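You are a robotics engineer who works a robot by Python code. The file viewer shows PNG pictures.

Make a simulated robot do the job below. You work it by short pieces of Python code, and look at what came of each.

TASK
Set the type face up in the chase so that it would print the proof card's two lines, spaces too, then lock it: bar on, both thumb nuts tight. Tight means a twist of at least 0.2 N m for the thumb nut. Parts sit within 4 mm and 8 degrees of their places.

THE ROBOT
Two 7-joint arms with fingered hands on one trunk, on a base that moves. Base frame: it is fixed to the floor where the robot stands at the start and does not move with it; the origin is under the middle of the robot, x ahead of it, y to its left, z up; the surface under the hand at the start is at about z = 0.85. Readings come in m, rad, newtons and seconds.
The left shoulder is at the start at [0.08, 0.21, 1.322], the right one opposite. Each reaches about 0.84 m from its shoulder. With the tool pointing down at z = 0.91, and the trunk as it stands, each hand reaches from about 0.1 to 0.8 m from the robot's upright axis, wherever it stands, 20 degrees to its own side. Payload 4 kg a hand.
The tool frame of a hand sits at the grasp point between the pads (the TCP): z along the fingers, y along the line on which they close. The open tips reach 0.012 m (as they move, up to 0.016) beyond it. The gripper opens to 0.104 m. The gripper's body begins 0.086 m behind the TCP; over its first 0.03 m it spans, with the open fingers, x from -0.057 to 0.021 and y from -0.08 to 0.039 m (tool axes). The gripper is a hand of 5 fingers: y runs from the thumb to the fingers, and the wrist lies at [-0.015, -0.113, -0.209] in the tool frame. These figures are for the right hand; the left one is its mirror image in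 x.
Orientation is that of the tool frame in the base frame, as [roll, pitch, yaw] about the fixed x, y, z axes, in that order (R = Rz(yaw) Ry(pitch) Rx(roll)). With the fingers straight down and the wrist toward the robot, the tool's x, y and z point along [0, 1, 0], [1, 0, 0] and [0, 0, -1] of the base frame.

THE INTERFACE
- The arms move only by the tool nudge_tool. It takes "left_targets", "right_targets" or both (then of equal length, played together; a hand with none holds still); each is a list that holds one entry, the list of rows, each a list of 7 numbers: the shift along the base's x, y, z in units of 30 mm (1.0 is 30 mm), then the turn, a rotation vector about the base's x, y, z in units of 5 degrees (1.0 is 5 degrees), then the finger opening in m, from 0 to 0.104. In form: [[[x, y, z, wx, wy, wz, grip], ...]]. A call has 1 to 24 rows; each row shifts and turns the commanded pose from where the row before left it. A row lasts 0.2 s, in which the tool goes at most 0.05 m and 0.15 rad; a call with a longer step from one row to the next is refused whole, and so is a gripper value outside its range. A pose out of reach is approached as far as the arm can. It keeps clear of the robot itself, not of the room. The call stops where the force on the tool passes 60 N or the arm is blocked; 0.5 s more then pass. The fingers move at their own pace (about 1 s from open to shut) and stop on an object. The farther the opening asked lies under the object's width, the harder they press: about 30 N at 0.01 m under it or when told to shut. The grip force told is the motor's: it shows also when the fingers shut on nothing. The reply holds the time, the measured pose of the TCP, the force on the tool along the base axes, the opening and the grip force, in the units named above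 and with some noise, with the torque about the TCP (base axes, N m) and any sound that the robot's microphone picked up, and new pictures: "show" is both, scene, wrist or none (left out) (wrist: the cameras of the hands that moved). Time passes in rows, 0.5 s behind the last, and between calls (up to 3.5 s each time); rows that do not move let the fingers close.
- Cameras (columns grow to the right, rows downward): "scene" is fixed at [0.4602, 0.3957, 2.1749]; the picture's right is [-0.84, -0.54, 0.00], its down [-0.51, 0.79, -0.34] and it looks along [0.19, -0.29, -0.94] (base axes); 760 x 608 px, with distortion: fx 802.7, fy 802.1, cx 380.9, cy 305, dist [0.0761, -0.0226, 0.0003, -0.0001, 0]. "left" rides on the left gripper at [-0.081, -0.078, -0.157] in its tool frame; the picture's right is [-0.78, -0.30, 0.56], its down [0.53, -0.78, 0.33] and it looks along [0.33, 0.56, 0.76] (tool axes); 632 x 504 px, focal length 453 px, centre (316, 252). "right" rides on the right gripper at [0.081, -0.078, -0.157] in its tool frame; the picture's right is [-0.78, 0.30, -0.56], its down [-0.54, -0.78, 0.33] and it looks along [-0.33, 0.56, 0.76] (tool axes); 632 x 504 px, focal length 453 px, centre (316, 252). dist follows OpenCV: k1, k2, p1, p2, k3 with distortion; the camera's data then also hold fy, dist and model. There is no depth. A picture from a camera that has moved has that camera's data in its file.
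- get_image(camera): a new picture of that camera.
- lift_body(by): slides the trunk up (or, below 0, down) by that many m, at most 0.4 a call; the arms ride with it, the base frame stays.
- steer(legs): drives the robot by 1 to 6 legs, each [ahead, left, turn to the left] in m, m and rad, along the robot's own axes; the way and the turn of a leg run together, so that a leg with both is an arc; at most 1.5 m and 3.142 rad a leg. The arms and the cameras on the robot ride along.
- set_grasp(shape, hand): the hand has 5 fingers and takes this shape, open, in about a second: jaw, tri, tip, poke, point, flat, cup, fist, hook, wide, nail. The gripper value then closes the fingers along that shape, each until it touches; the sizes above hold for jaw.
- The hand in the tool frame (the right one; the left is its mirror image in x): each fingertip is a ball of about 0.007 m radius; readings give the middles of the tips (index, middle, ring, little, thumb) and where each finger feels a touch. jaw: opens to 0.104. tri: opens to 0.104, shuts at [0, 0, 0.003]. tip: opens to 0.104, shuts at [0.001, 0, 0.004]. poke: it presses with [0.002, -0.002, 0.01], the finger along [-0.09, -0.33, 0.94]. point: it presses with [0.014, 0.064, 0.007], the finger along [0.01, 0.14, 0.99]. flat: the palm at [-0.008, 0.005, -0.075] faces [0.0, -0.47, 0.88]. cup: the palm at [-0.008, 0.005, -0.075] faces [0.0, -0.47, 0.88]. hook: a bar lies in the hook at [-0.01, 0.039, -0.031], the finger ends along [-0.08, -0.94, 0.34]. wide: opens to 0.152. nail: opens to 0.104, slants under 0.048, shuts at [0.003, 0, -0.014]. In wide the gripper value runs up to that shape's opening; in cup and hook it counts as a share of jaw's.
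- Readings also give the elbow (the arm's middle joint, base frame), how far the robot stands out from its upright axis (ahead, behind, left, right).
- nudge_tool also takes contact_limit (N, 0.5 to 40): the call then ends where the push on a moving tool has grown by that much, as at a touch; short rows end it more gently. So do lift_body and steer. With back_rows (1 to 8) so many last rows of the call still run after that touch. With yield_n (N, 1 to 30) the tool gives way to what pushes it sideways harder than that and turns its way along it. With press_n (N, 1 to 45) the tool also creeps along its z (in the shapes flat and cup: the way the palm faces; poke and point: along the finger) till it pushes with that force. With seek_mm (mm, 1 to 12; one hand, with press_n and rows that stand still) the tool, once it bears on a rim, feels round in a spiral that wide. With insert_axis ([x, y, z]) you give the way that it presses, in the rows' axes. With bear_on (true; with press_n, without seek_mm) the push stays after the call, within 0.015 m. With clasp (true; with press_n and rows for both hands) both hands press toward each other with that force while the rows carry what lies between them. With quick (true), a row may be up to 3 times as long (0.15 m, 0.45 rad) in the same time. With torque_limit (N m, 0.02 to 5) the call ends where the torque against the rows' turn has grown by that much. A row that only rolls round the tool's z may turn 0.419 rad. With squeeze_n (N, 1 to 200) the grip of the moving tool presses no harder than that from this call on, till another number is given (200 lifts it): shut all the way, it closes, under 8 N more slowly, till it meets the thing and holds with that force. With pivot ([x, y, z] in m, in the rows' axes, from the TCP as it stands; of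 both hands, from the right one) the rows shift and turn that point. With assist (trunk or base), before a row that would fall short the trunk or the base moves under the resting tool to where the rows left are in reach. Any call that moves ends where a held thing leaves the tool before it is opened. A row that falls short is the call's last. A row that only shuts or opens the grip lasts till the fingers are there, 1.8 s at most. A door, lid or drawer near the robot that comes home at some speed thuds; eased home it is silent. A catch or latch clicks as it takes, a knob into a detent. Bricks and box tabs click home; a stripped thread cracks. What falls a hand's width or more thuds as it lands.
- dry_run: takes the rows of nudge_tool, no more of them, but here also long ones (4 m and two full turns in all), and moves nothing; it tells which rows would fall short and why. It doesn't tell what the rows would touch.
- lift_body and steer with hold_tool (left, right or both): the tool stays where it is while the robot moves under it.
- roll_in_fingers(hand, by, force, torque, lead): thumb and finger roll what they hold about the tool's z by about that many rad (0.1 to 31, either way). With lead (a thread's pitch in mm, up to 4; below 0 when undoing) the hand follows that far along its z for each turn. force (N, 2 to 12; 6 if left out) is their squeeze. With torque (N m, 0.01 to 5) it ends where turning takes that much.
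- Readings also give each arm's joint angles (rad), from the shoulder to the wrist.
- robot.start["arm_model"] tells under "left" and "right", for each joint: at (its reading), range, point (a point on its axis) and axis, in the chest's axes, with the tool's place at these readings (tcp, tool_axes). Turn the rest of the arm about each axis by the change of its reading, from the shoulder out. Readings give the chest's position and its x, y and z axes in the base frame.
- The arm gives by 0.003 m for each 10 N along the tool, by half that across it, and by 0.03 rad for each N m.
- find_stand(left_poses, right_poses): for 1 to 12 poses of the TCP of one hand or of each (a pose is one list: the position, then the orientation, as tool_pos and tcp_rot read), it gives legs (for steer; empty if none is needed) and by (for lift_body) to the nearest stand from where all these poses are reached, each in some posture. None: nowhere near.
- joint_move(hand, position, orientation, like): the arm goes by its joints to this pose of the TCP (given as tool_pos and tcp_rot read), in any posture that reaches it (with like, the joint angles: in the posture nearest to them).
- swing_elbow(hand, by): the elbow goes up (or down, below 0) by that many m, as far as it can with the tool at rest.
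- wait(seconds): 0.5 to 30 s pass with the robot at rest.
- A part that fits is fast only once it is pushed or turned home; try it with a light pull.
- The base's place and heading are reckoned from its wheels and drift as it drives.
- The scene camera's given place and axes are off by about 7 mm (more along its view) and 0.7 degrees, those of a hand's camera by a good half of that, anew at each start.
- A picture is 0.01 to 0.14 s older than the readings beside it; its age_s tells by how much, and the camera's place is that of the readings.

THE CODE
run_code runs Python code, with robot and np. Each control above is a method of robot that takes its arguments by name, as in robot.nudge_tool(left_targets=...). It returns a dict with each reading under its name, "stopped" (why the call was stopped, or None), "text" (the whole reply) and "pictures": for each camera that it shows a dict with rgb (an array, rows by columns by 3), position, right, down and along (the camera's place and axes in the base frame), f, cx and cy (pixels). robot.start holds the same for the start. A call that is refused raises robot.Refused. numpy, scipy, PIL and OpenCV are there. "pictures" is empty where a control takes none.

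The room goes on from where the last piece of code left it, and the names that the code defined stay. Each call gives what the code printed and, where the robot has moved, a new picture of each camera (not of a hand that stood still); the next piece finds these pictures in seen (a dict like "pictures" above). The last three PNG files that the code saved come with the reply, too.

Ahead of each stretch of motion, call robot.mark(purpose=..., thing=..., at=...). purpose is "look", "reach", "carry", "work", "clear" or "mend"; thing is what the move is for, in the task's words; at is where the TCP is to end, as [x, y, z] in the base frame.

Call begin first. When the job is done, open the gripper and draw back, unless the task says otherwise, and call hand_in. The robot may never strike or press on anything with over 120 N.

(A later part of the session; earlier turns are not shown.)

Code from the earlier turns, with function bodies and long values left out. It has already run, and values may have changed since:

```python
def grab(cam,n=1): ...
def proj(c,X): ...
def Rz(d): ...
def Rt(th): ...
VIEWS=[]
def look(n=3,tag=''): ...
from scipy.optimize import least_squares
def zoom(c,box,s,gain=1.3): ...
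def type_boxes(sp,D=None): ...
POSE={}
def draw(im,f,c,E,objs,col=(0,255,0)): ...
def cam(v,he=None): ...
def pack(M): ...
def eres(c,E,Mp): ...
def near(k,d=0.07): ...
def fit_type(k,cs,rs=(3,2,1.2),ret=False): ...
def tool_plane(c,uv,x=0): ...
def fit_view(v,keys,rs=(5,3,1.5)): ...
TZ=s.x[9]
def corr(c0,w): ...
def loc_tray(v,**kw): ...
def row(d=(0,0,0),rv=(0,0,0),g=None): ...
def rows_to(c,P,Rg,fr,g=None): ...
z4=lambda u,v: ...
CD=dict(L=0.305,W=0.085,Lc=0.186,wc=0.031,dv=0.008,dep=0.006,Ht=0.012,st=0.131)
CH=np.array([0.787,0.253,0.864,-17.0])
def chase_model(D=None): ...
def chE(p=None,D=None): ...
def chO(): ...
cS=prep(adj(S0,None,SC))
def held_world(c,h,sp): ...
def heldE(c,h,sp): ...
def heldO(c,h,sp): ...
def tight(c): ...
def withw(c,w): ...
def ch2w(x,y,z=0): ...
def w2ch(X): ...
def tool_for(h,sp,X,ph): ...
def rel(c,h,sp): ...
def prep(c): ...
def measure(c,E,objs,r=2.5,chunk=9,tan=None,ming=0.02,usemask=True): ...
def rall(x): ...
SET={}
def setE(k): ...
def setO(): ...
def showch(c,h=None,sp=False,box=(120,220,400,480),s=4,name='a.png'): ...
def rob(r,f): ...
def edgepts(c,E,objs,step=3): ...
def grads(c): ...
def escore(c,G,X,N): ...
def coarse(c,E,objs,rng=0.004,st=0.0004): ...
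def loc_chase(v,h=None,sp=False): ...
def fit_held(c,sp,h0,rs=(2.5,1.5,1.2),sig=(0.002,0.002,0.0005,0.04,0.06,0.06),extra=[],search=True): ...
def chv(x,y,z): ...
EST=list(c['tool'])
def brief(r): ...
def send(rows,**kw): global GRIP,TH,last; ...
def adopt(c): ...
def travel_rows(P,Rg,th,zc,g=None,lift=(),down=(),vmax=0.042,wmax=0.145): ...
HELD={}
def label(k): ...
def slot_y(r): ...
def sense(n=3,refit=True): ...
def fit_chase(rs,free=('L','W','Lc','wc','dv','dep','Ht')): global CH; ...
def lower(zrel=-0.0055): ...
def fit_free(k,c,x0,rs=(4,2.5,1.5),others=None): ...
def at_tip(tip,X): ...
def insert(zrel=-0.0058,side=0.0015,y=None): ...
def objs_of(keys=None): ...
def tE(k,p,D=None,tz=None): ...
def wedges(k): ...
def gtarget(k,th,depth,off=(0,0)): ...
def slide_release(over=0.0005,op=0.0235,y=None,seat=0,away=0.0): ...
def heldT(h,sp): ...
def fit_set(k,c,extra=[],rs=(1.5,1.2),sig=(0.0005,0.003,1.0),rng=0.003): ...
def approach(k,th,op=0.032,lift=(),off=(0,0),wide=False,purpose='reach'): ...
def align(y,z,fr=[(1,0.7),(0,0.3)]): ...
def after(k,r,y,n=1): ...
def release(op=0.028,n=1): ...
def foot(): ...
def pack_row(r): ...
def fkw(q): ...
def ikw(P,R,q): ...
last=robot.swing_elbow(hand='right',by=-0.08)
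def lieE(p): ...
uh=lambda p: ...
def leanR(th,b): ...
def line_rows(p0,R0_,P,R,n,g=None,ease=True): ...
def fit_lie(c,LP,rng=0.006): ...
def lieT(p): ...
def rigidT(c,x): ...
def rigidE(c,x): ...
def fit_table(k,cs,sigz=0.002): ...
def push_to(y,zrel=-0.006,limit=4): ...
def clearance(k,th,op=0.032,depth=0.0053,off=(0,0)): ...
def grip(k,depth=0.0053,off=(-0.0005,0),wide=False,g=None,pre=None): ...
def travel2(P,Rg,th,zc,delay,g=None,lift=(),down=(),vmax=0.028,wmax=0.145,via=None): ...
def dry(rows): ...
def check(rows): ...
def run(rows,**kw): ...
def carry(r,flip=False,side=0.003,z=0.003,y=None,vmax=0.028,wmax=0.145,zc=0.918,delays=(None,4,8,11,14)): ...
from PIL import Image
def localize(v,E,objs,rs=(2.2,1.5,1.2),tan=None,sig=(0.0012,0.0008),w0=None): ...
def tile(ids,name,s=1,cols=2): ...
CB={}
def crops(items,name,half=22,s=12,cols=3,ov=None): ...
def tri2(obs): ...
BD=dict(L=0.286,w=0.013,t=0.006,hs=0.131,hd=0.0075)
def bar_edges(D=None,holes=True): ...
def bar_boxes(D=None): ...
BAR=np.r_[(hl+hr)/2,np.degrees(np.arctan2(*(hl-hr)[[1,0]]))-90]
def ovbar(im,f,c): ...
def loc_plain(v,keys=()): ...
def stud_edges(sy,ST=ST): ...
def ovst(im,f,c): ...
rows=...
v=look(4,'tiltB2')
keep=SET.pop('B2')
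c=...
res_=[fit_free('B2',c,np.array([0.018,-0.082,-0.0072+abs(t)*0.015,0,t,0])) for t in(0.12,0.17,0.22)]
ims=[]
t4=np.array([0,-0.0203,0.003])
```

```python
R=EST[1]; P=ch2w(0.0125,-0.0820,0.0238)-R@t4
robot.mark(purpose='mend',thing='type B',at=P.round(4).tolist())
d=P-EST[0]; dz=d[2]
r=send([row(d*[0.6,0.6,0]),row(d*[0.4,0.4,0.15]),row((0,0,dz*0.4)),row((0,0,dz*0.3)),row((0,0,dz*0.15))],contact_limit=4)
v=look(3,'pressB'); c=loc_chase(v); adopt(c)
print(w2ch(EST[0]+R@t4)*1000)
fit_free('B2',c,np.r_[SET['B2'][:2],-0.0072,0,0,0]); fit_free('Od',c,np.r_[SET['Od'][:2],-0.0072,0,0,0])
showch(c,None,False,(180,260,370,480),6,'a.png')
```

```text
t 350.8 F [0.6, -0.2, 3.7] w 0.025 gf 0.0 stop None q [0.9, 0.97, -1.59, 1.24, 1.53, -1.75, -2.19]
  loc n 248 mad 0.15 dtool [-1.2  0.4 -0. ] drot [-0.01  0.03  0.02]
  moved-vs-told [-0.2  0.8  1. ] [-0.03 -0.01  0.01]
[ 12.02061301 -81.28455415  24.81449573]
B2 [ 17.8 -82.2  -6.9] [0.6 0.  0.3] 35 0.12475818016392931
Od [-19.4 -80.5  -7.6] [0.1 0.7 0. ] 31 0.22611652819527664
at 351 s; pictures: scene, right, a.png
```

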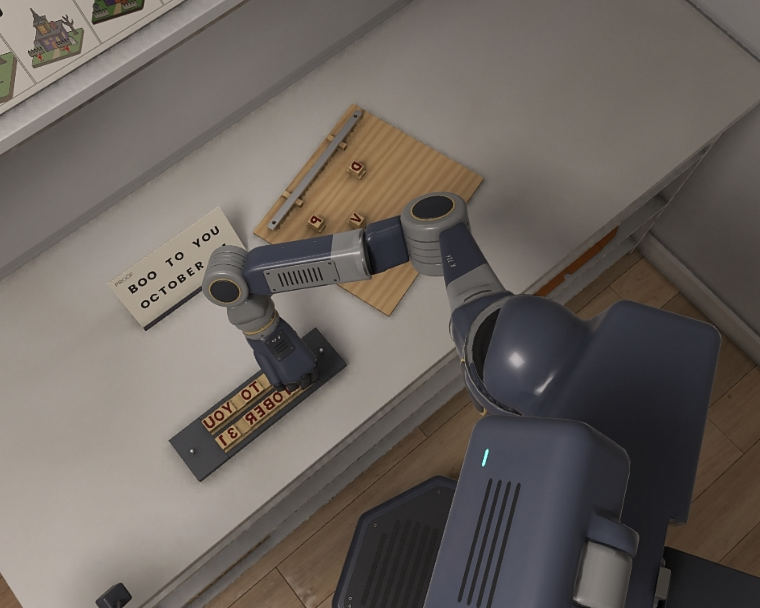

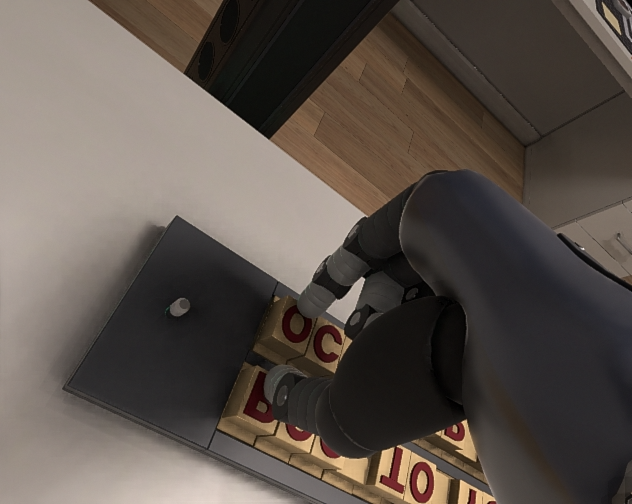

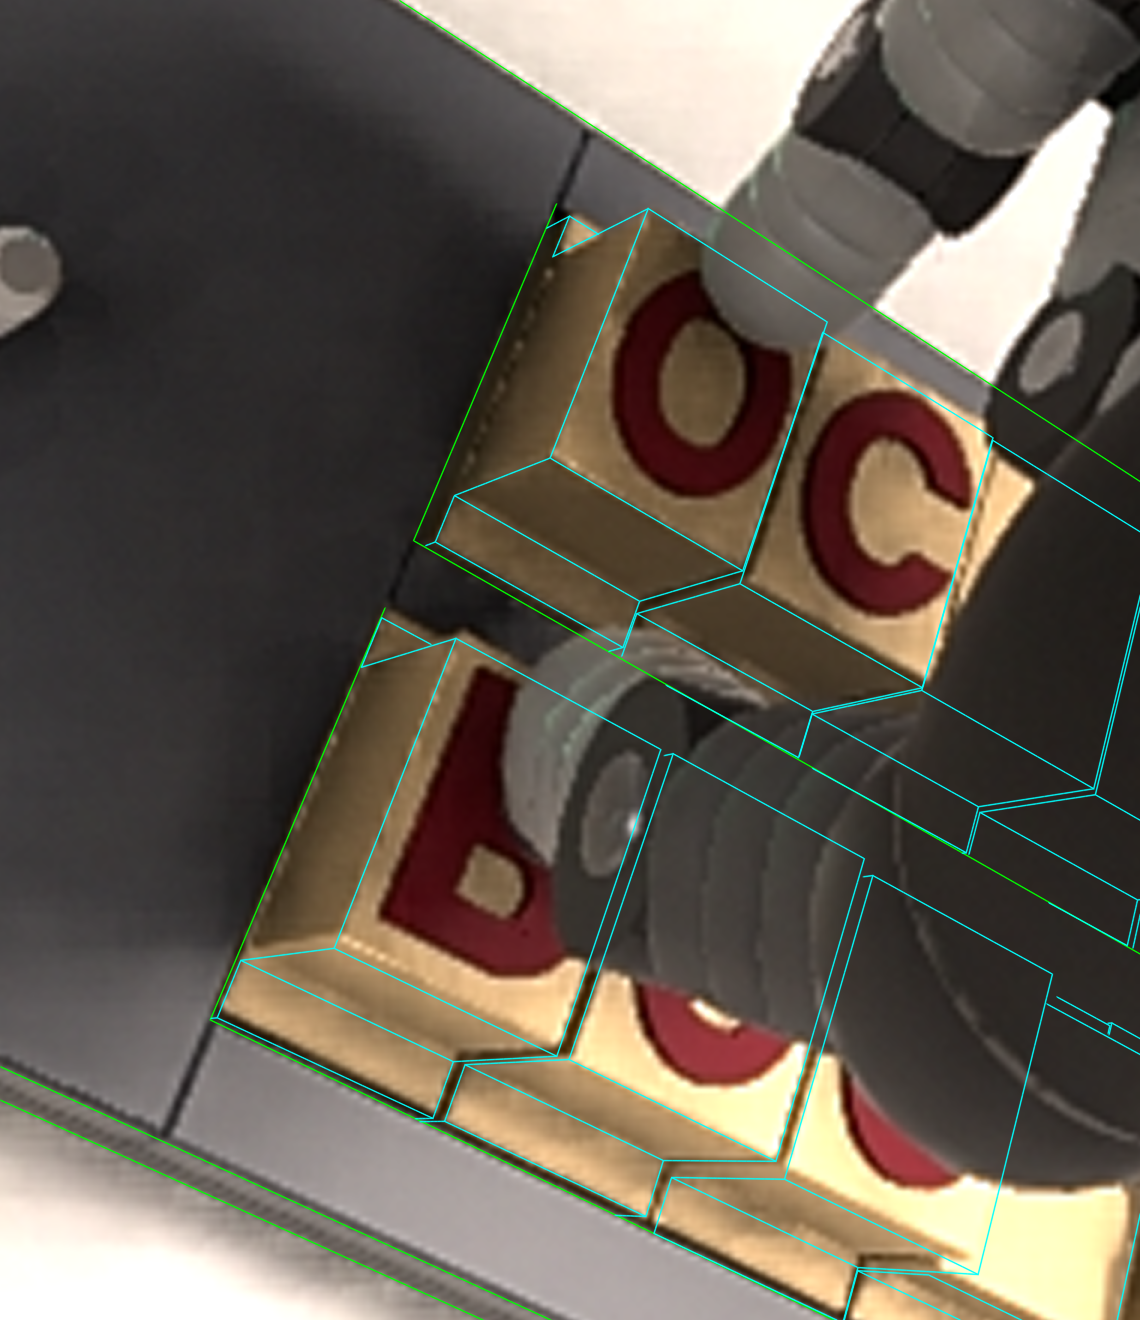

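```python
POSE.pop('Od',None); print(POSE.keys())
tags={v['tag']:i for i,v in enumerate(VIEWS)}
for t in('hoversp1','hoverOf','hoverB2','hoverOc'):
    i=tags[t]
    try:
        CB[i]=loc_tray(VIEWS[i]); print(t,i)
    except Exception as e: print(t,e)
def barE(p,D,holes=True): return bar_edges(D,holes)@Rz(p[3]).T+p[:3]
def ring(D,n=8):
    t=np.linspace(0,2*np.pi,n+1); E=[]
    for y in(-D['hs'],D['hs']):
        q=np.c_[D['hd']/2*np.cos(t),y+D['hd']/2*np.sin(t),0*t]; E+=[[q[k],q[k+1]] for k in range(n)]
    return np.array(E)
p=BAR.copy(); D=dict(BD); D['hs']=0.130
use=[2,11,35,36,51,52,77,78,tags['hoverOf']]
for r in(1.8,1.3):
    Ms=[]
    for i in use:
        M=measure(CB[i],barE(p,D,False),[(Rz(p[3]),p[:3],bar_boxes(D))]+objs_of(),r,chunk=12)
        if len(M)>3: Ms.append((CB[i],pack(M)))
    def mk(x): d=dict(D); d.update(L=x[4],w=x[5],t=x[6]); return d
    s=least_squares(lambda x:np.concatenate([rob(eres(c,barE(x[:4],mk(x),False),M)/0.35,r/1.4) for c,M in Ms]),np.r_[p,D['L'],D['w'],D['t']],x_scale=[1e-3]*3+[0.3]+[1e-3]*3)
    p=s.x[:4]; D=mk(s.x); print(s.x.round(5),len(s.fun),np.median(np.abs(s.fun))*.35)
for c_,M in Ms:
    e=eres(c_,barE(p,D,False),M); print({int(k):(int((M[0]==k).sum()),round(float(np.median(e[M[0]==k])),2)) for k in np.unique(M[0])})
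```

```text
dict_keys(['P', 'D', 'V', '8'])
  loc n 5 mad 0.21 dtool [-1.   0.1 -0.3] drot [ 0.  0. -0.]
hoversp1 89
  loc n 123 mad 0.2 dtool [-0.6  0.1  0.8] drot [-0. -0.  0.]
hoverOf 98
  loc n 151 mad 0.24 dtool [0.5 0.3 1. ] drot [ 0.01 -0.   -0.04]
hoverB2 118
  loc n 42 mad 0.24 dtool [-0.3 -1.1 -0.5] drot [-0.  0. -0.]
hoverOc 113
[ 0.94761 -0.15721  0.87306 -0.52973  0.28675  0.01266  0.00666] 575 0.17669549604415324
[ 0.94762 -0.15727  0.87304 -0.55375  0.28675  0.01261  0.00673] 576 0.1342844359998496
{0: (1, -0.2), 1: (20, -0.08), 2: (1, 0.37), 3: (20, 0.17), 6: (1, -0.36), 7: (20, 0.14)}
{1: (8, 0.29), 2: (1, -0.97), 3: (8, 0.34), 6: (1, -0.57), 7: (8, 0.3), 9: (1, -0.69), 11: (1, -0.79)}
{1: (23, 0.1), 2: (1, 0.14), 3: (23, 0.18), 7: (23, -0.13), 9: (1, 0.18)}
{1: (20, 0.34), 3: (21, 0.07), 7: (22, 0.0)}
{0: (1, -0.08), 1: (47, 0.06), 3: (49, -0.13), 5: (46, 0.06), 10: (1, -0.39)}
{0: (1, 0.34), 1: (50, -0.05), 3: (51, 0.01), 5: (49, -0.13), 10: (1, -0.74)}
{1: (4, 0.19), 2: (1, -0.04), 3: (3, 0.21), 6: (1, -0.17), 7: (4, -0.6), 11: (1, 0.36)}
{1: (4, 0.52), 2: (1, 0.13), 3: (3, -0.01), 6: (1, -0.16), 7: (3, -0.63), 9: (1, 0.14), 11: (1, 0.47)}
{0: (1, -0.19), 1: (2, -0.08), 3: (10, 0.07), 7: (13, 0.61), 8: (1, -0.56)}
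at 351 s; pictures: none, as the robot has not moved
```

```python
BAR=np.array([0.9476,-0.1571,0.8731,-0.5]); BD.update(L=0.2865,w=0.0128,t=0.0062,hs=0.130,hd=0.0075)
TIPB=np.array([0.0003,-0.0005,0.0040])
def bartarget(depth=0.0030):
    R=Rt(BAR[3]); return BAR[:3]-[0,0,depth]-R@TIPB,R
P,R=bartarget(); robot.mark(purpose='reach',thing='bar',at=P.round(4).tolist())
Ph=P+[0,0,0.019]
for dl in(None,-4,-8):
    rows=travel_rows(Ph,R,BAR[3],0.924,0.024,lift=(0.006,0.014),down=(0.008,)) if dl is None else travel2(Ph,R,BAR[3],0.924,dl,0.024,lift=(0.006,0.014),down=(0.008,),vmax=0.04)
    t=dry(rows); print(dl,len(rows),t)
    if t.startswith('every'): break
for r_ in rows: r_[6]=0.0242
run(rows)
v=look(3,'hoverbar'); c=cam(v)
im,f=zoom(c,(0,0,632,504),2); draw(im,f,c,barE(BAR,BD),[(Rz(BAR[3]),BAR[:3],bar_boxes())]); Image.fromarray(im).save('a.png')
print(last['right_fingertips'],last['right_elbow'])
```

```text
None 25 every row is in reach
  t 356.2 F [0.0, -0.1, -0.5] w 0.025 gf 0.1 stop None q [1.37, 0.97, -1.26, 0.88, 1.15, -0.78, -0.38]
  t 357.3 F [0.4, 0.0, -0.8] w 0.025 gf 0.1 stop None q [1.36, 0.96, -1.26, 0.87, 1.15, -0.77, -0.4]
[[0.0007, 0.0193, 0.0044], [-0.009, -0.0037, -0.0472], [-0.0241, -0.0074, -0.056], [-0.037, -0.0077, -0.0619], [-0.0002, -0.0201, 0.0032]] [0.5411, -0.1045, 1.1456]
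at 357 s; pictures: scene, right, a.png
```

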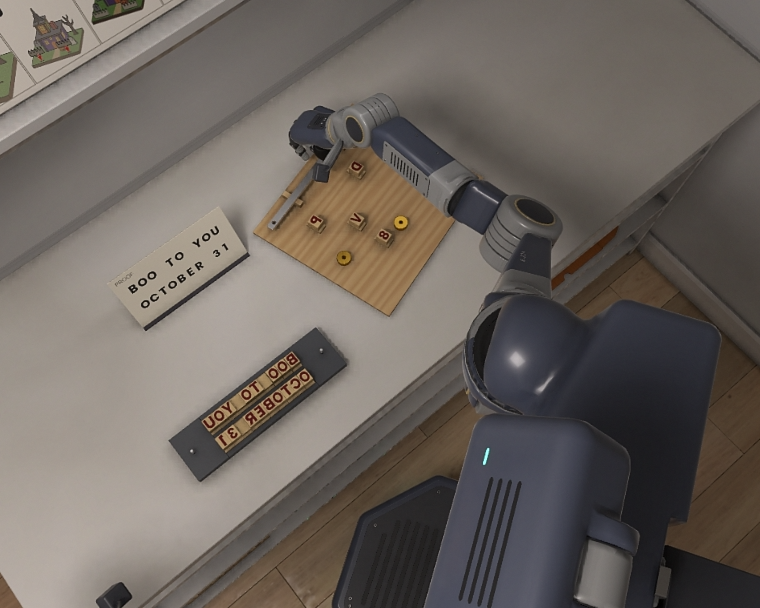

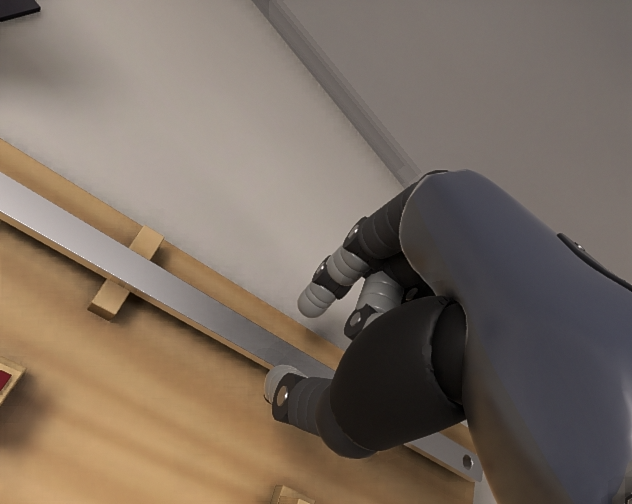

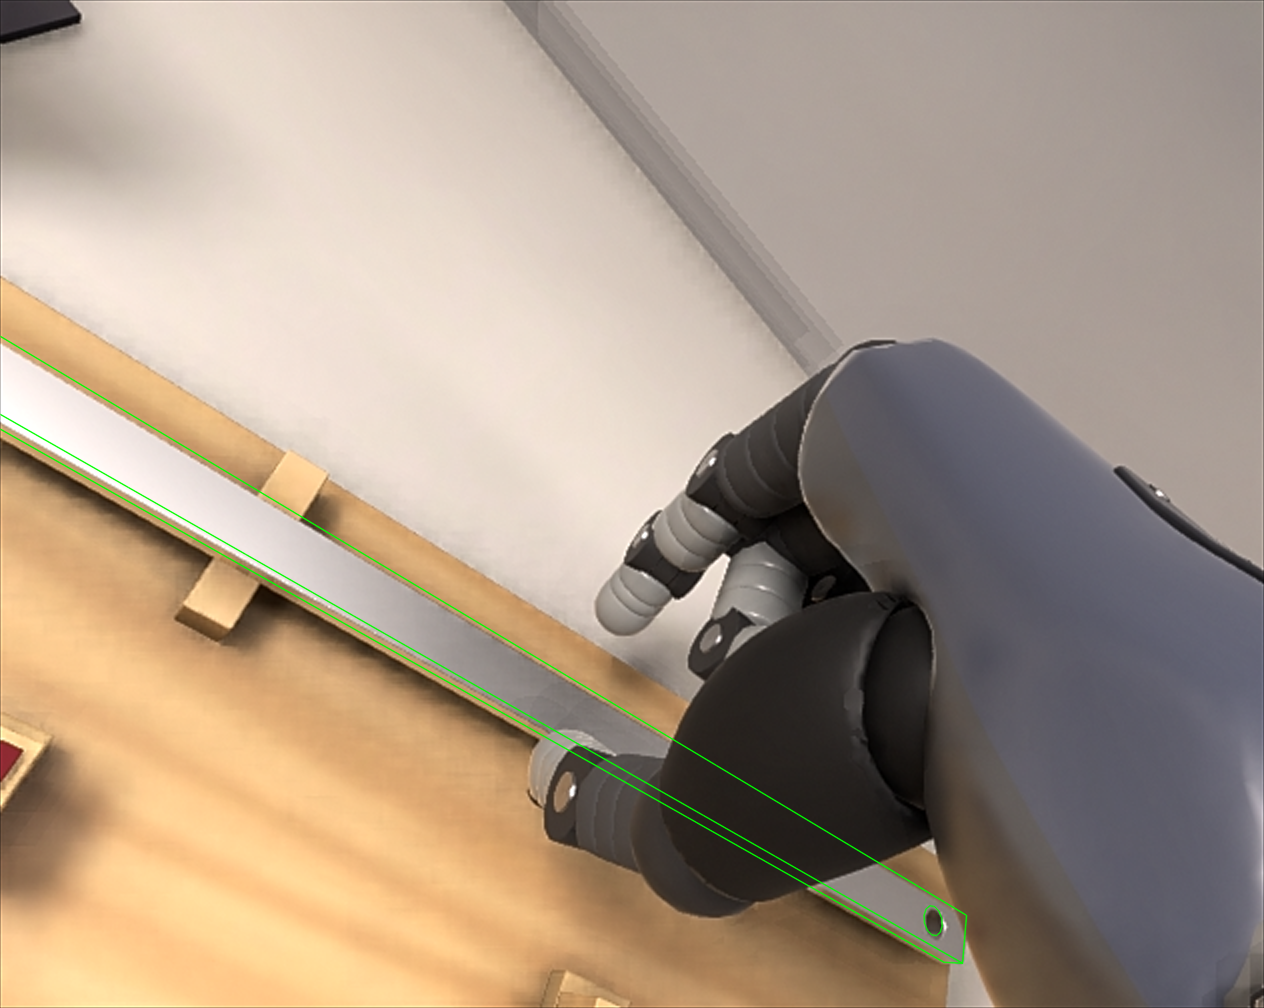

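```python
p_,R_=c['tool']
for xx in(0.143,0.13,0.11,0.09,-0.09,-0.11,-0.13,-0.143):
    print(xx,np.ravel(proj(c,p_+R_@np.array([xx,-0.001,0.001]))).round(0),np.ravel(proj(c,p_+R_@np.array([xx,-0.001,0.011]))).round(0),np.ravel(proj(c,p_+R_@np.array([xx,-0.001,0.025]))).round(0))
sc=grab('scene',6); print(sc.keys(), type(cS), cS.keys() if isinstance(cS,dict) else '')
cs=dict(cS); cs['fl']=sc['fl']
im,f=zoom(cs,(160,315,360,490),6,1.4); Image.fromarray(im).save('b.png')
ob=chO()+setO(); draw(im,f,cs,chE(),ob)
for k in SET: draw(im,f,cs,setE(k),ob,(0,255,255))
Image.fromarray(im).save('a.png')
print({k:(v*[1000,1000,1]).round(1).tolist() for k,v in SET.items()})
```

```text
0.143 [-53. 130.] [-52. 146.] [-49. 166.]
0.13 [-12. 154.] [-12. 169.] [-12. 187.]
0.11 [ 48. 190.] [ 45. 202.] [ 41. 217.]
0.09 [103. 222.] [ 97. 233.] [ 90. 246.]
-0.09 [445. 427.] [430. 428.] [410. 429.]
-0.11 [472. 443.] [456. 443.] [436. 443.]
-0.13 [497. 458.] [481. 458.] [460. 457.]
-0.143 [513. 467.] [497. 467.] [475. 466.]
dict_keys(['position', 'right', 'down', 'along', 'f', 'cx', 'cy', 'fy', 'dist', 'model', 'age_s', 'rgb', 'fl']) <class 'dict'> dict_keys(['f', 'cx', 'cy', 'fy', 'dist', 'rgb', 'fl', 'position', 'right', 'down', 'along', 'lum', 'redm', 'tan', 'lin'])
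{'1': [-18.3, 82.3, 0.0], 'U': [18.3, 82.3, 0.0], '3': [-18.1, 64.2, 0.0], 'Oe': [18.5, 64.2, 0.1], 'Y': [18.8, 46.2, 0.9], 'sp2': [-18.2, 46.2, 0.2], 'R': [-18.1, 28.2, 0.3], 'sp3': [18.7, 28.2, 0.4], 'Oa': [18.5, 10.1, 0.3], 'T1': [18.4, -7.9, 0.0], 'E': [-17.9, 10.1, 0.9], 'B1': [-18.0, -7.9, 1.3], 'Ob': [-17.9, -26.5, 0.9], 'sp1': [18.8, -26.0, 0.4], 'Of': [18.7, -44.0, 0.3], 'T2': [-18.0, -44.8, 0.8], 'C': [-18.0, -62.8, 0.9], 'Oc': [18.0, -63.2, 0.4], 'Od': [-18.8, -80.8, 0.4], 'B2': [18.3, -82.2, 0.7]}
at 357 s; pictures: b.png, a.png
```

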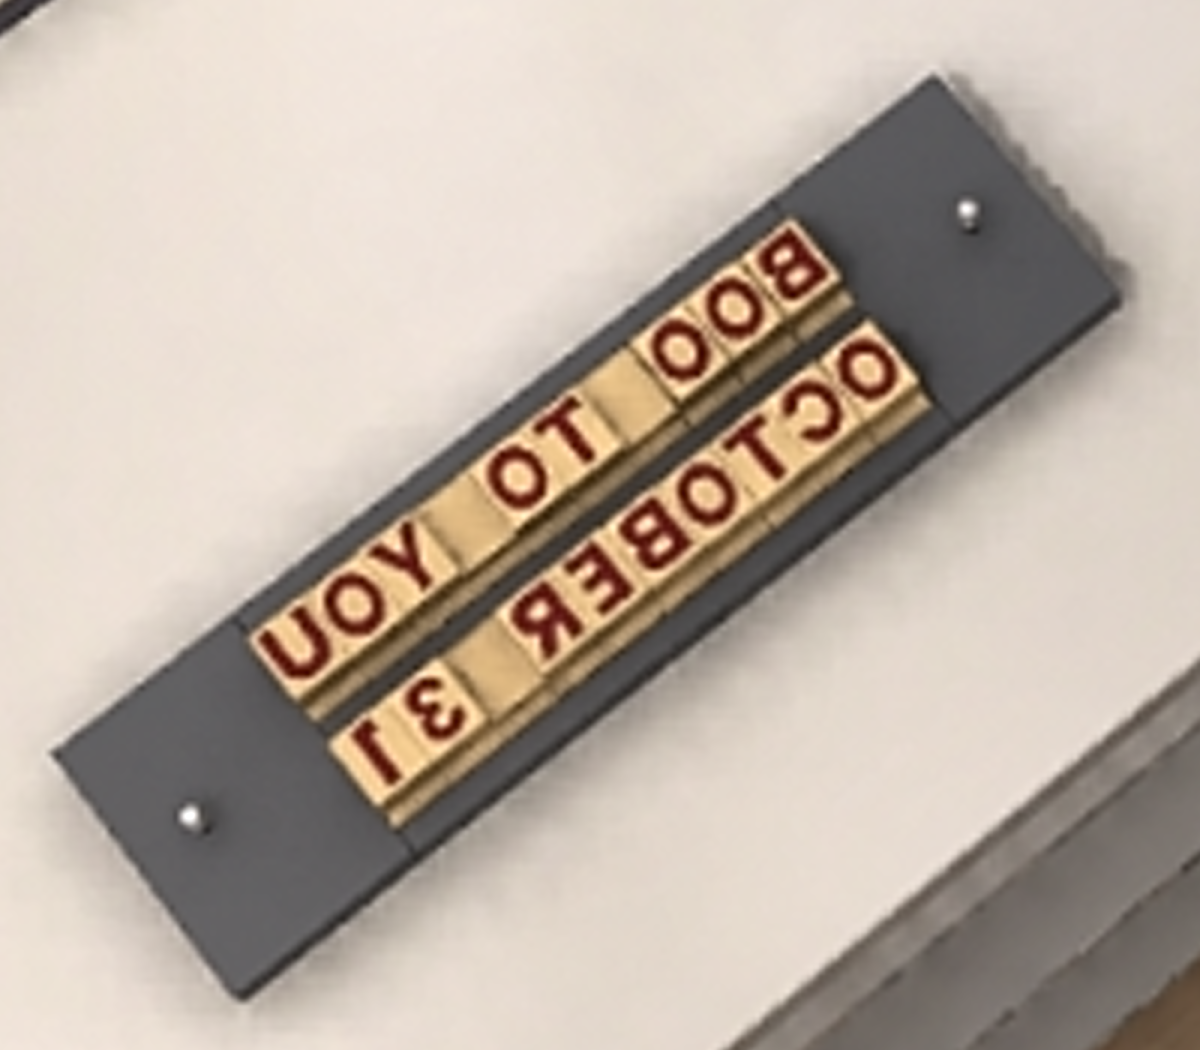

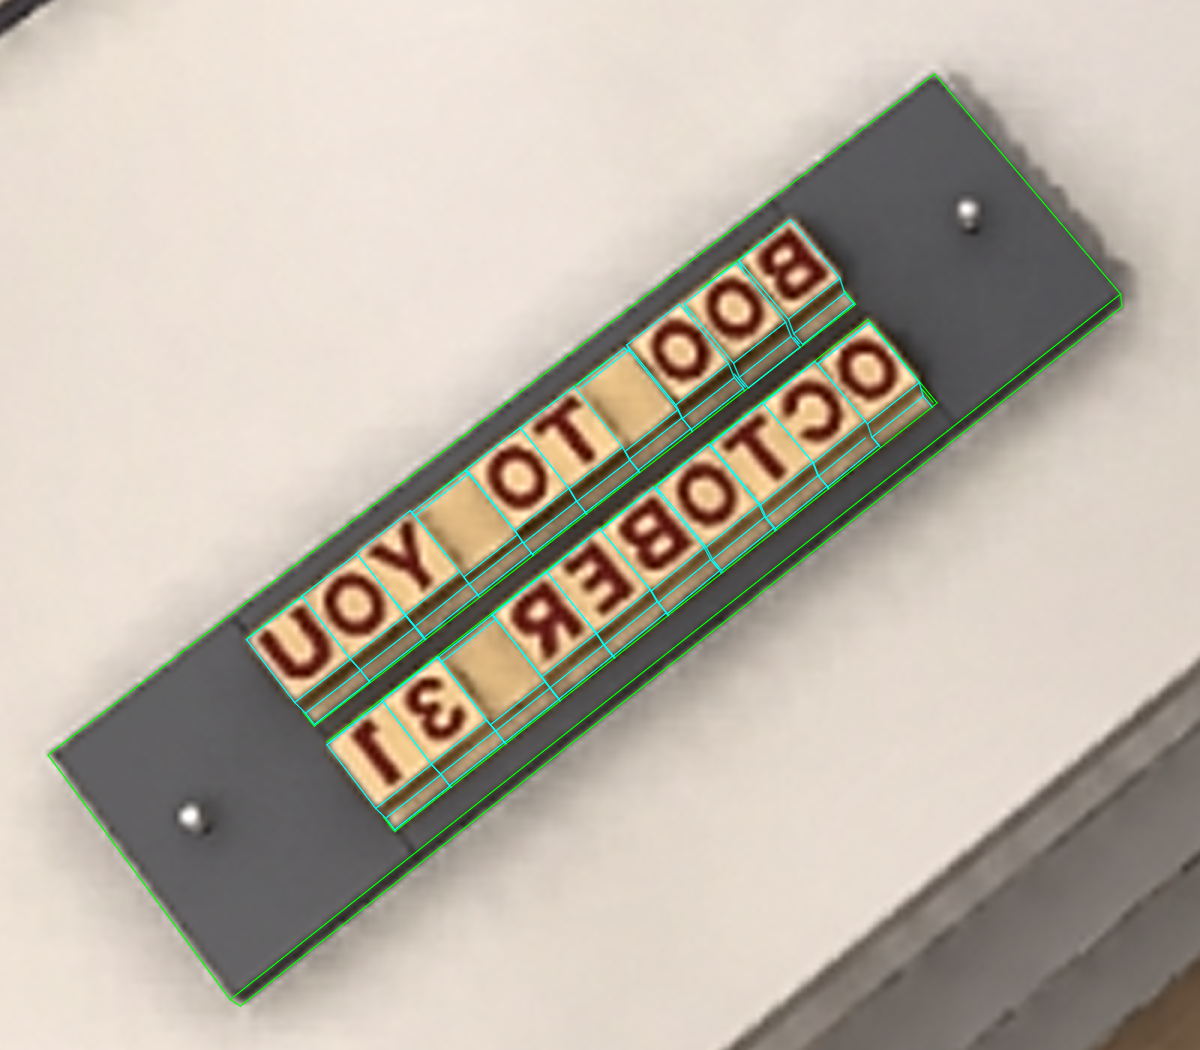

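```python
cH=c
RS=dict(x=0.9476,y=-0.0815,a=-0.5,l=0.044,w=0.010,h=0.011,dy=0.150)
def rest_boxes(RS): return [(np.array([-RS['l']/2,-RS['w']/2-k*RS['dy'],0]),np.array([RS['l']/2,RS['w']/2-k*RS['dy'],RS['h']])) for k in(0,1)]
def restE(RS):
    E=[]
    for lo,hi in rest_boxes(RS):
        for z in(lo[2],hi[2]):
            q=[(lo[0],lo[1],z),(hi[0],lo[1],z),(hi[0],hi[1],z),(lo[0],hi[1],z)]; E+=[[q[k],q[(k+1)%4]] for k in range(4)]
        for x in(lo[0],hi[0]):
            for y in(lo[1],hi[1]): E.append([(x,y,lo[2]),(x,y,hi[2])])
    return np.array(E,float)@Rz(RS['a']).T+[RS['x'],RS['y'],TZ]
def restO(RS): return [(Rz(RS['a']),np.array([RS['x'],RS['y'],TZ]),rest_boxes(RS))]
barO=lambda:[(Rz(BAR[3]),BAR[:3].copy(),bar_boxes())]
def ovr(im,f,c): draw(im,f,c,restE(RS),restO(RS)+barO()); draw(im,f,c,barE(BAR,BD),barO(),(0,255,255))
def rc(c,k): return (c,np.ravel(proj(c,np.array([0.9476,-0.0815-k*0.15,0.865]))))
crops([rc(CB[51],0),rc(CB[52],0),rc(CB[35],0),rc(cH,0),rc(CB[51],1),rc(CB[2],0)],'a.png',half=66,s=4,ov=ovr)
```

```text
at 357 s; pictures: a.png
```

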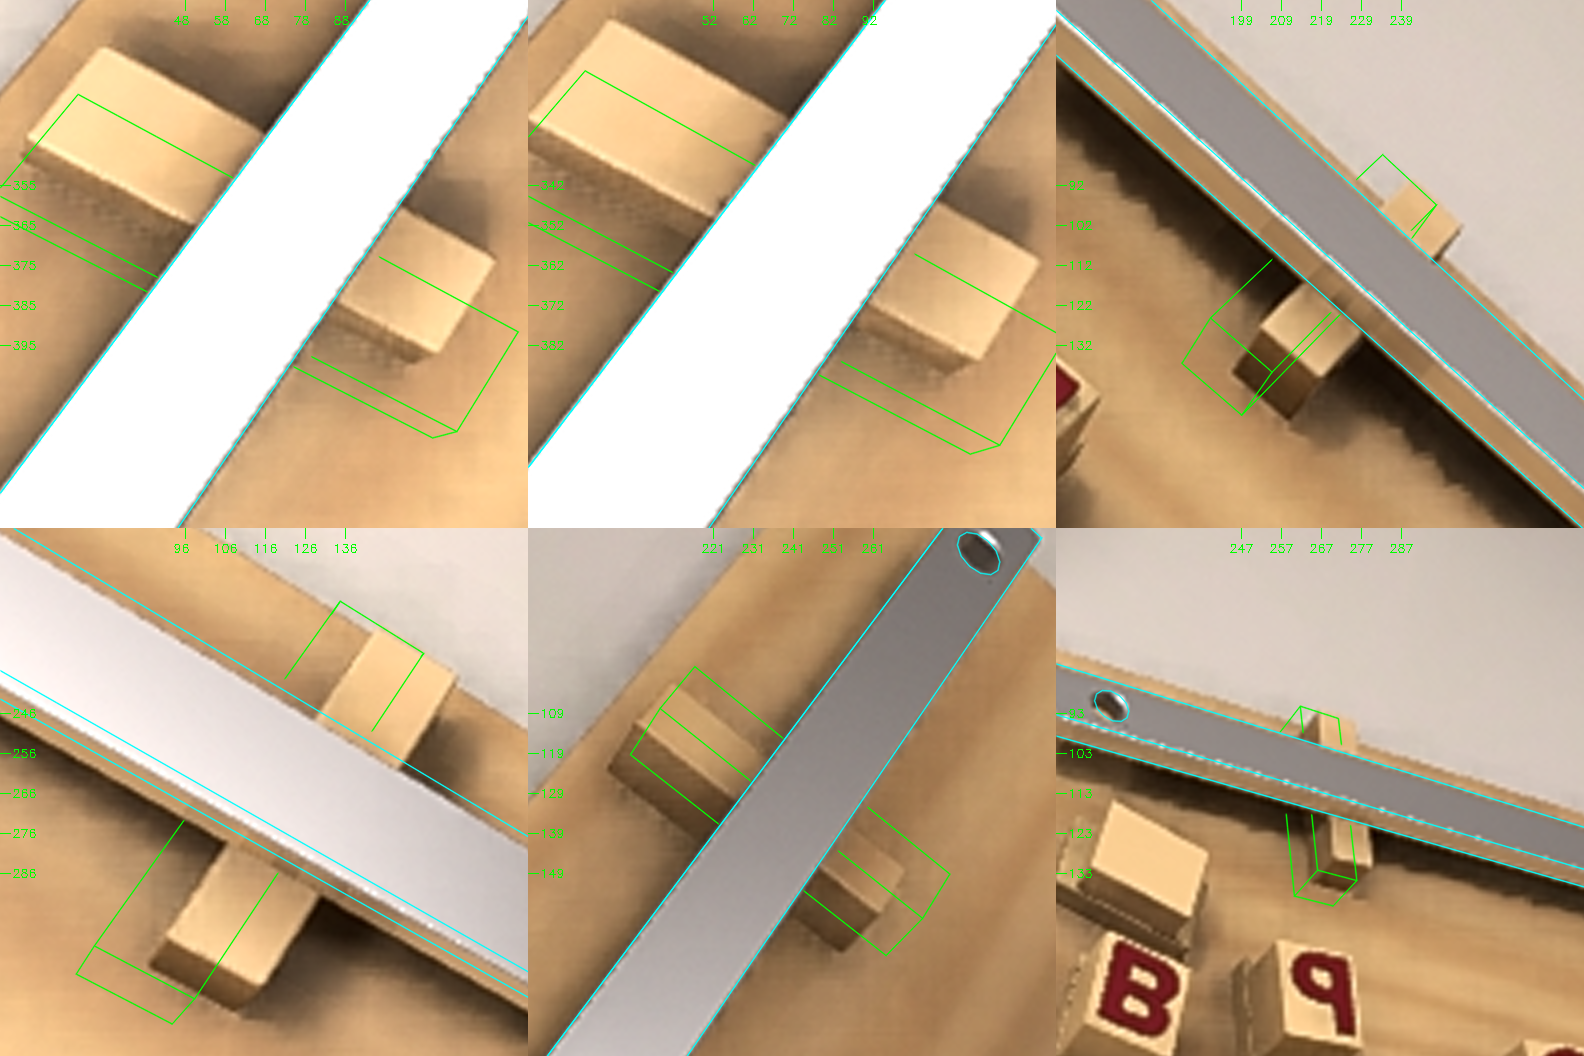

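```python
RS.update(x=0.9488,y=-0.0873,l=0.040,dy=0.140)
keys=['x','y','a','l','w','h','dy']
for r in(3,2,1.3):
    Ms=[(CB[i],pack(M)) for i in(2,11,35,36,51,52,30,21,83,98) for M in[measure(CB[i],restE(RS),restO(RS)+barO()+objs_of(),r,chunk=7)] if len(M)>3]
    s=least_squares(lambda x:np.concatenate([rob(eres(c,restE(dict(zip(keys,x))),M)/0.35,r/1.4) for c,M in Ms]),[RS[k] for k in keys],x_scale=[1e-3,1e-3,.3,1e-3,1e-3,1e-3,1e-3])
    RS=dict(zip(keys,s.x)); print(np.round(s.x,4),len(s.fun),np.median(np.abs(s.fun))*.35)
def loc_bar(v): return localize(v,np.concatenate([restE(RS),barE(BAR,BD,False)]+[wedges(k) for k in POSE]),restO(RS)+barO()+objs_of())
cH=loc_bar(VIEWS[-1]); adopt(cH)
crops([rc(CB[51],0),rc(CB[35],0),rc(cH,0),(cH,(450,450)),(cH,(60,230)),(cH,(240,340))],'a.png',half=66,s=4,ov=ovr)
```

```text
[ 0.9499 -0.0867 -0.5019  0.0401  0.0097  0.0112  0.1398] 240 0.1945102071986679
[ 0.9503 -0.0864 -0.4698  0.0404  0.0098  0.011   0.1403] 262 0.22129253592853637
[ 0.9503 -0.0863 -0.4091  0.0405  0.0098  0.011   0.1403] 260 0.15439802097594071
  loc n 133 mad 0.2 dtool [ 1.4 -0.3 -0.4] drot [ 0.01 -0.01 -0.01]
  moved-vs-told [ 3.  -1.9 -1.7] [-0.2  -0.4   0.31]
at 357 s; pictures: a.png
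```

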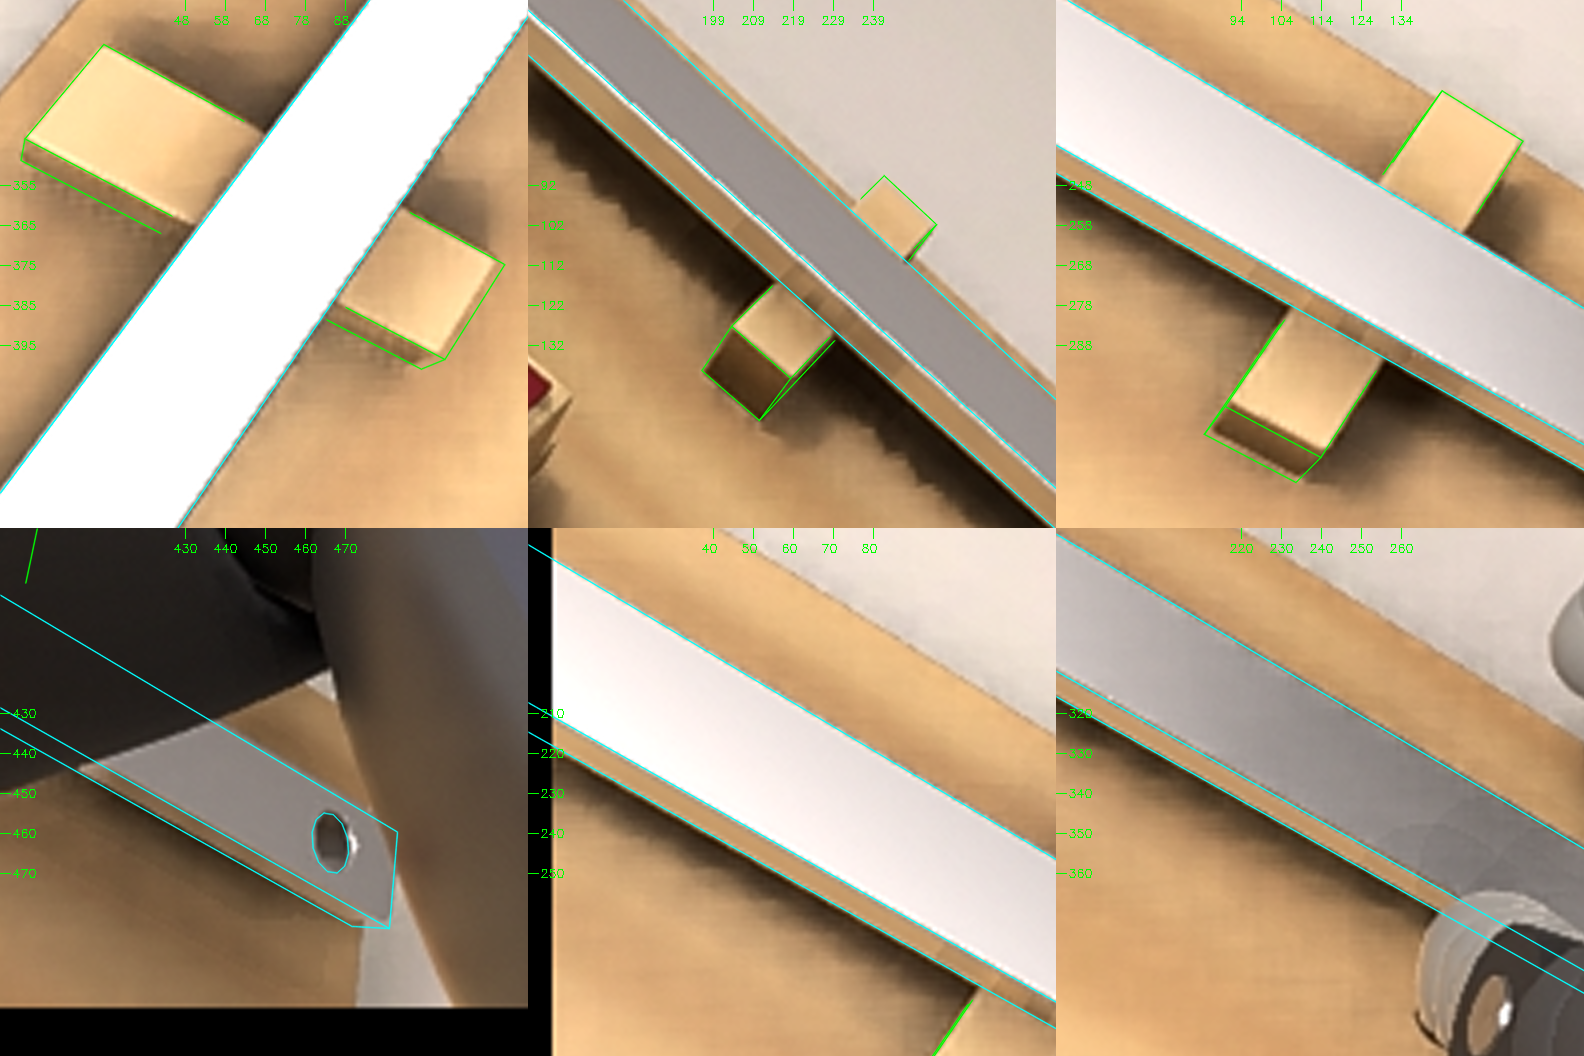

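```python
R=Rt(BAR[3]); P=BAR[:3]+R@np.array([0.010,0,0])-[0,0,0.0031]-R@TIPB
send(rows_to({'tool':EST},P,R,[(0.75,0.3),(0.25,0.42),(0,0.28)])+[row()])
v=look(3,'prebar'); c=loc_bar(v); adopt(c)
print('bar top centre in tool',(EST[1].T@(BAR[:3]-EST[0])*1000).round(1), last['right_fingertips'])
im,f=zoom(c,(0,110,520,504),3); ovr(im,f,c); Image.fromarray(im).save('a.png')
```

```text
t 358.3 F [-1.0, -0.3, 0.7] w 0.025 gf 0.1 stop None q [1.36, 0.93, -1.27, 0.87, 1.12, -0.74, -0.37]
  loc n 164 mad 0.15 dtool [2.5 0.  0.5] drot [ 0.01 -0.01 -0.04]
  moved-vs-told [ 0.1 -0.1  0.7] [ 0.25  0.05 -0.26]
bar top centre in tool [-9.6 -0.5  1.5] [[0.0007, 0.0193, 0.0044], [-0.009, -0.0037, -0.0472], [-0.0241, -0.0074, -0.056], [-0.037, -0.0077, -0.0619], [-0.0002, -0.0201, 0.0032]]
at 358 s; pictures: scene, right, a.png
```

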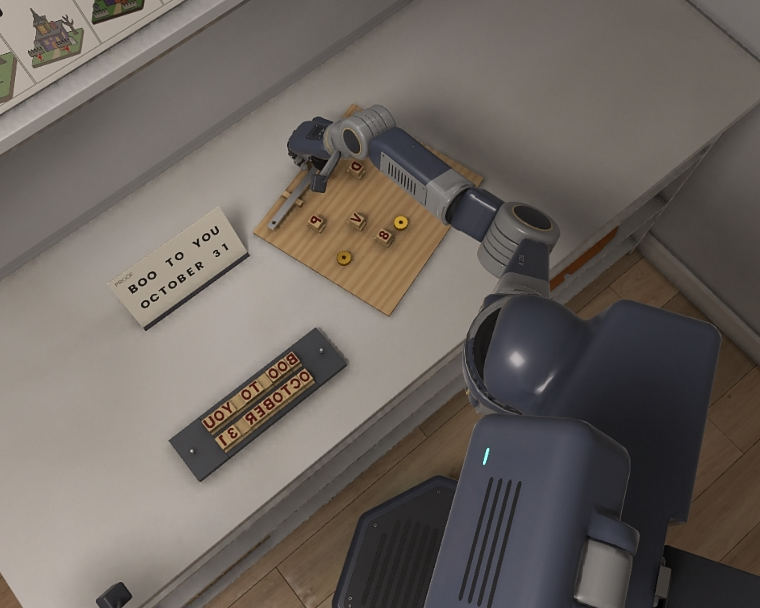

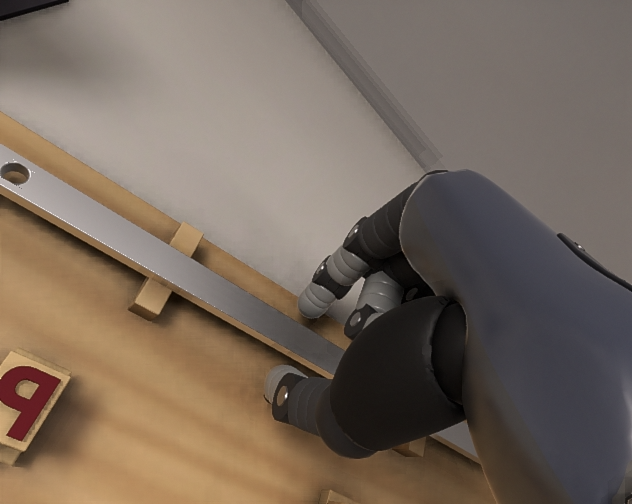

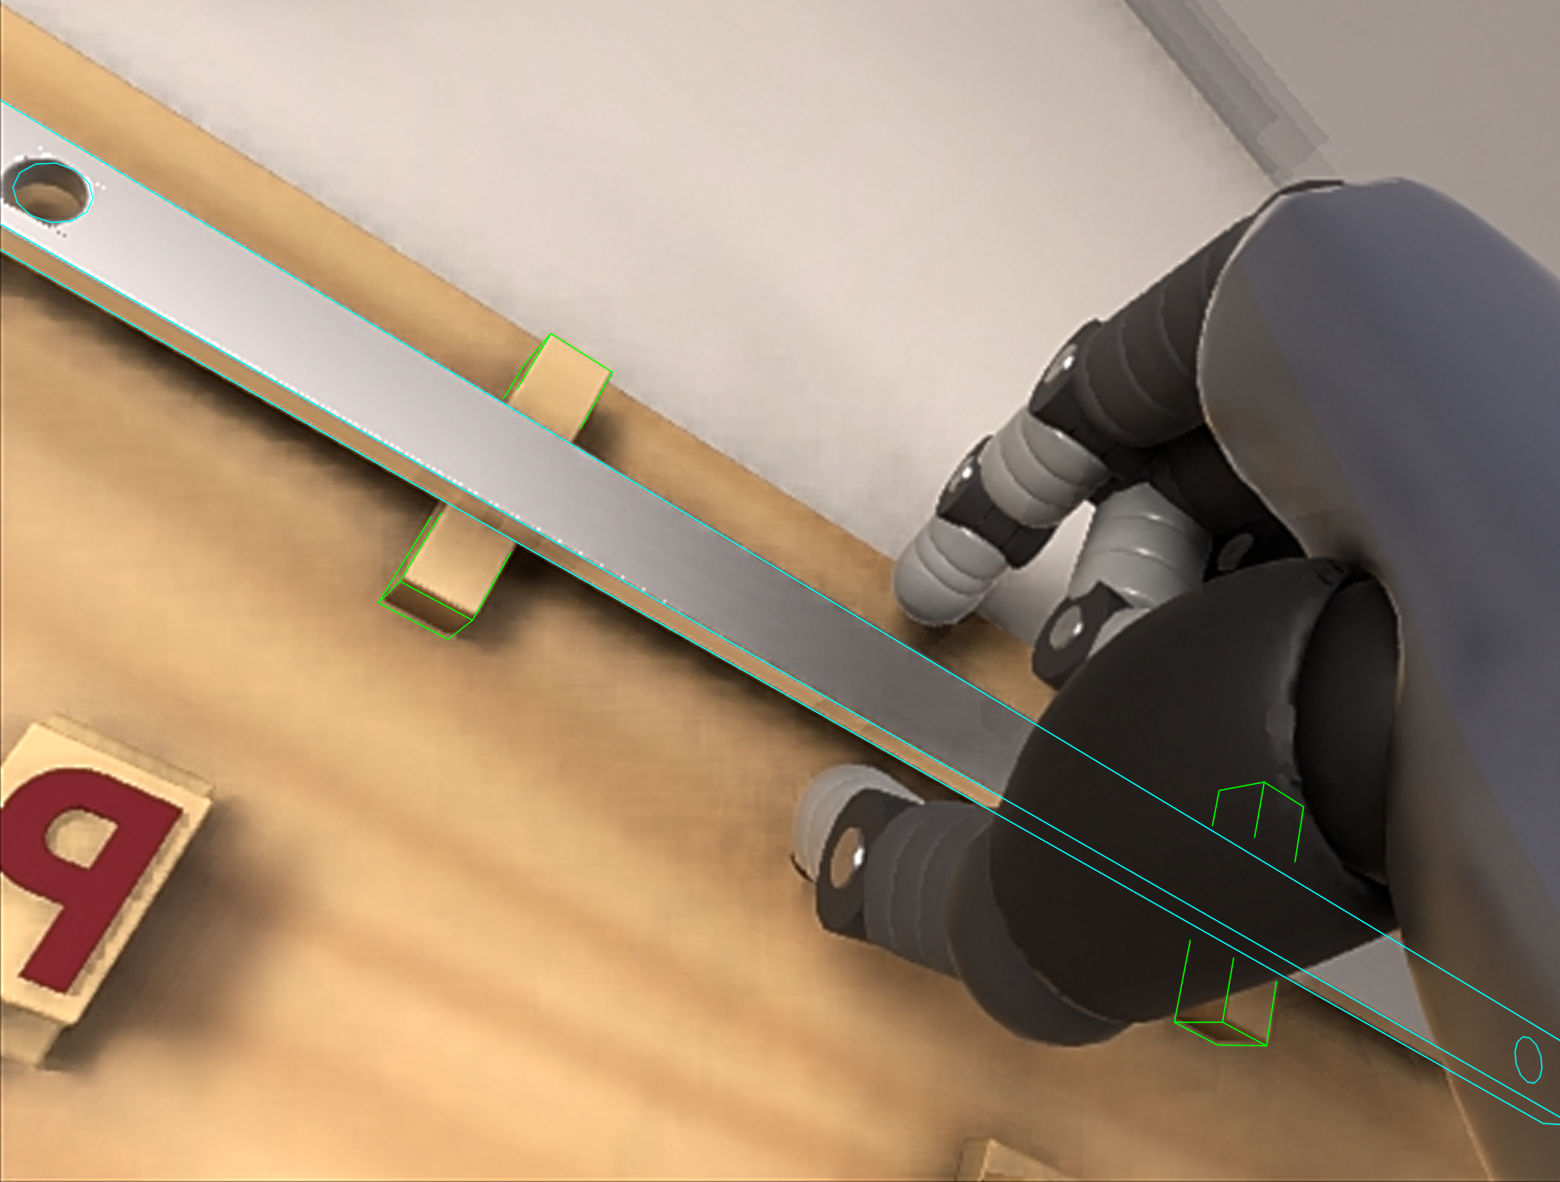

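```python
send([row((0,0,-0.0007)),row(g=0.004)],squeeze_n=10)
print(last['right_fingertips'][0],last['right_fingertips'][4],last.get('right_touch'))
v=look(3,'gripbar'); cG=loc_bar(v); adopt(cG)
tc=last.get('right_touch'); assert tc and tc[0] and tc[4]
Pend=ch2w(0,0.010,0.029); robot.mark(purpose='carry',thing='bar',at=Pend.round(4).tolist())
send([row((0,0,0.003)),row((0,0,0.006)),row((0,0,0.005)),row(),row(),row()])
print(last['right_fingertips'][0],last['right_fingertips'][4],last.get('right_touch'),last['right_moment'])
v=look(3,'liftbar'); cL=cam(v)
def toolbar(c):
    p,R=c['tool']; return R.T@Rz(BAR[3]),R.T@(BAR[:3]-p)
HB=toolbar(cG); print(HB[1]*1000)
def heldbar(c,HB): p,R=c['tool']; return R@HB[0],p+R@HB[1]
def ovhb(im,f,c,HB,col=(255,0,255)):
    Rb,tb=heldbar(c,HB); draw(im,f,c,bar_edges()@Rb.T+tb,[(Rb,tb,bar_boxes())],col)
im,f=zoom(cL,(0,110,520,504),3); ovhb(im,f,cL,HB); Image.fromarray(im).save('a.png')
```

```text
t 359.9 F [0.7, 0.9, 0.6] w 0.0116 gf 9.8 stop None q [1.36, 0.93, -1.27, 0.87, 1.12, -0.74, -0.37]
[0.0012, 0.0115, 0.0045] [-0.0007, -0.011, 0.0016] [[0.0006, 0.0065, 0.003], None, None, None, [0.0004, -0.0055, 0.0028]]
  loc n 107 mad 0.17 dtool [2.4 0.1 1.4] drot [ 0.   -0.02 -0.01]
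  moved-vs-told [-0.4 -0.3  1.1] [-0.05  0.01  0.04]
  t 361.2 F [0.1, -0.5, -1.2] w 0.0116 gf 10.2 stop None q [1.38, 0.95, -1.3, 0.91, 1.13, -0.76, -0.33]
  > right_mean force: [-0.24, 0.23, -0.46]
[0.0012, 0.0115, 0.0045] [0.0006, -0.0122, 0.0022] [[0.0009, 0.0068, 0.0033], None, None, None, [0.0009, -0.0057, 0.003]] [0.0, -0.02, -0.01]
[-9.31812938 -0.19879502  1.98046452]
at 361 s; pictures: scene, right, a.png
```

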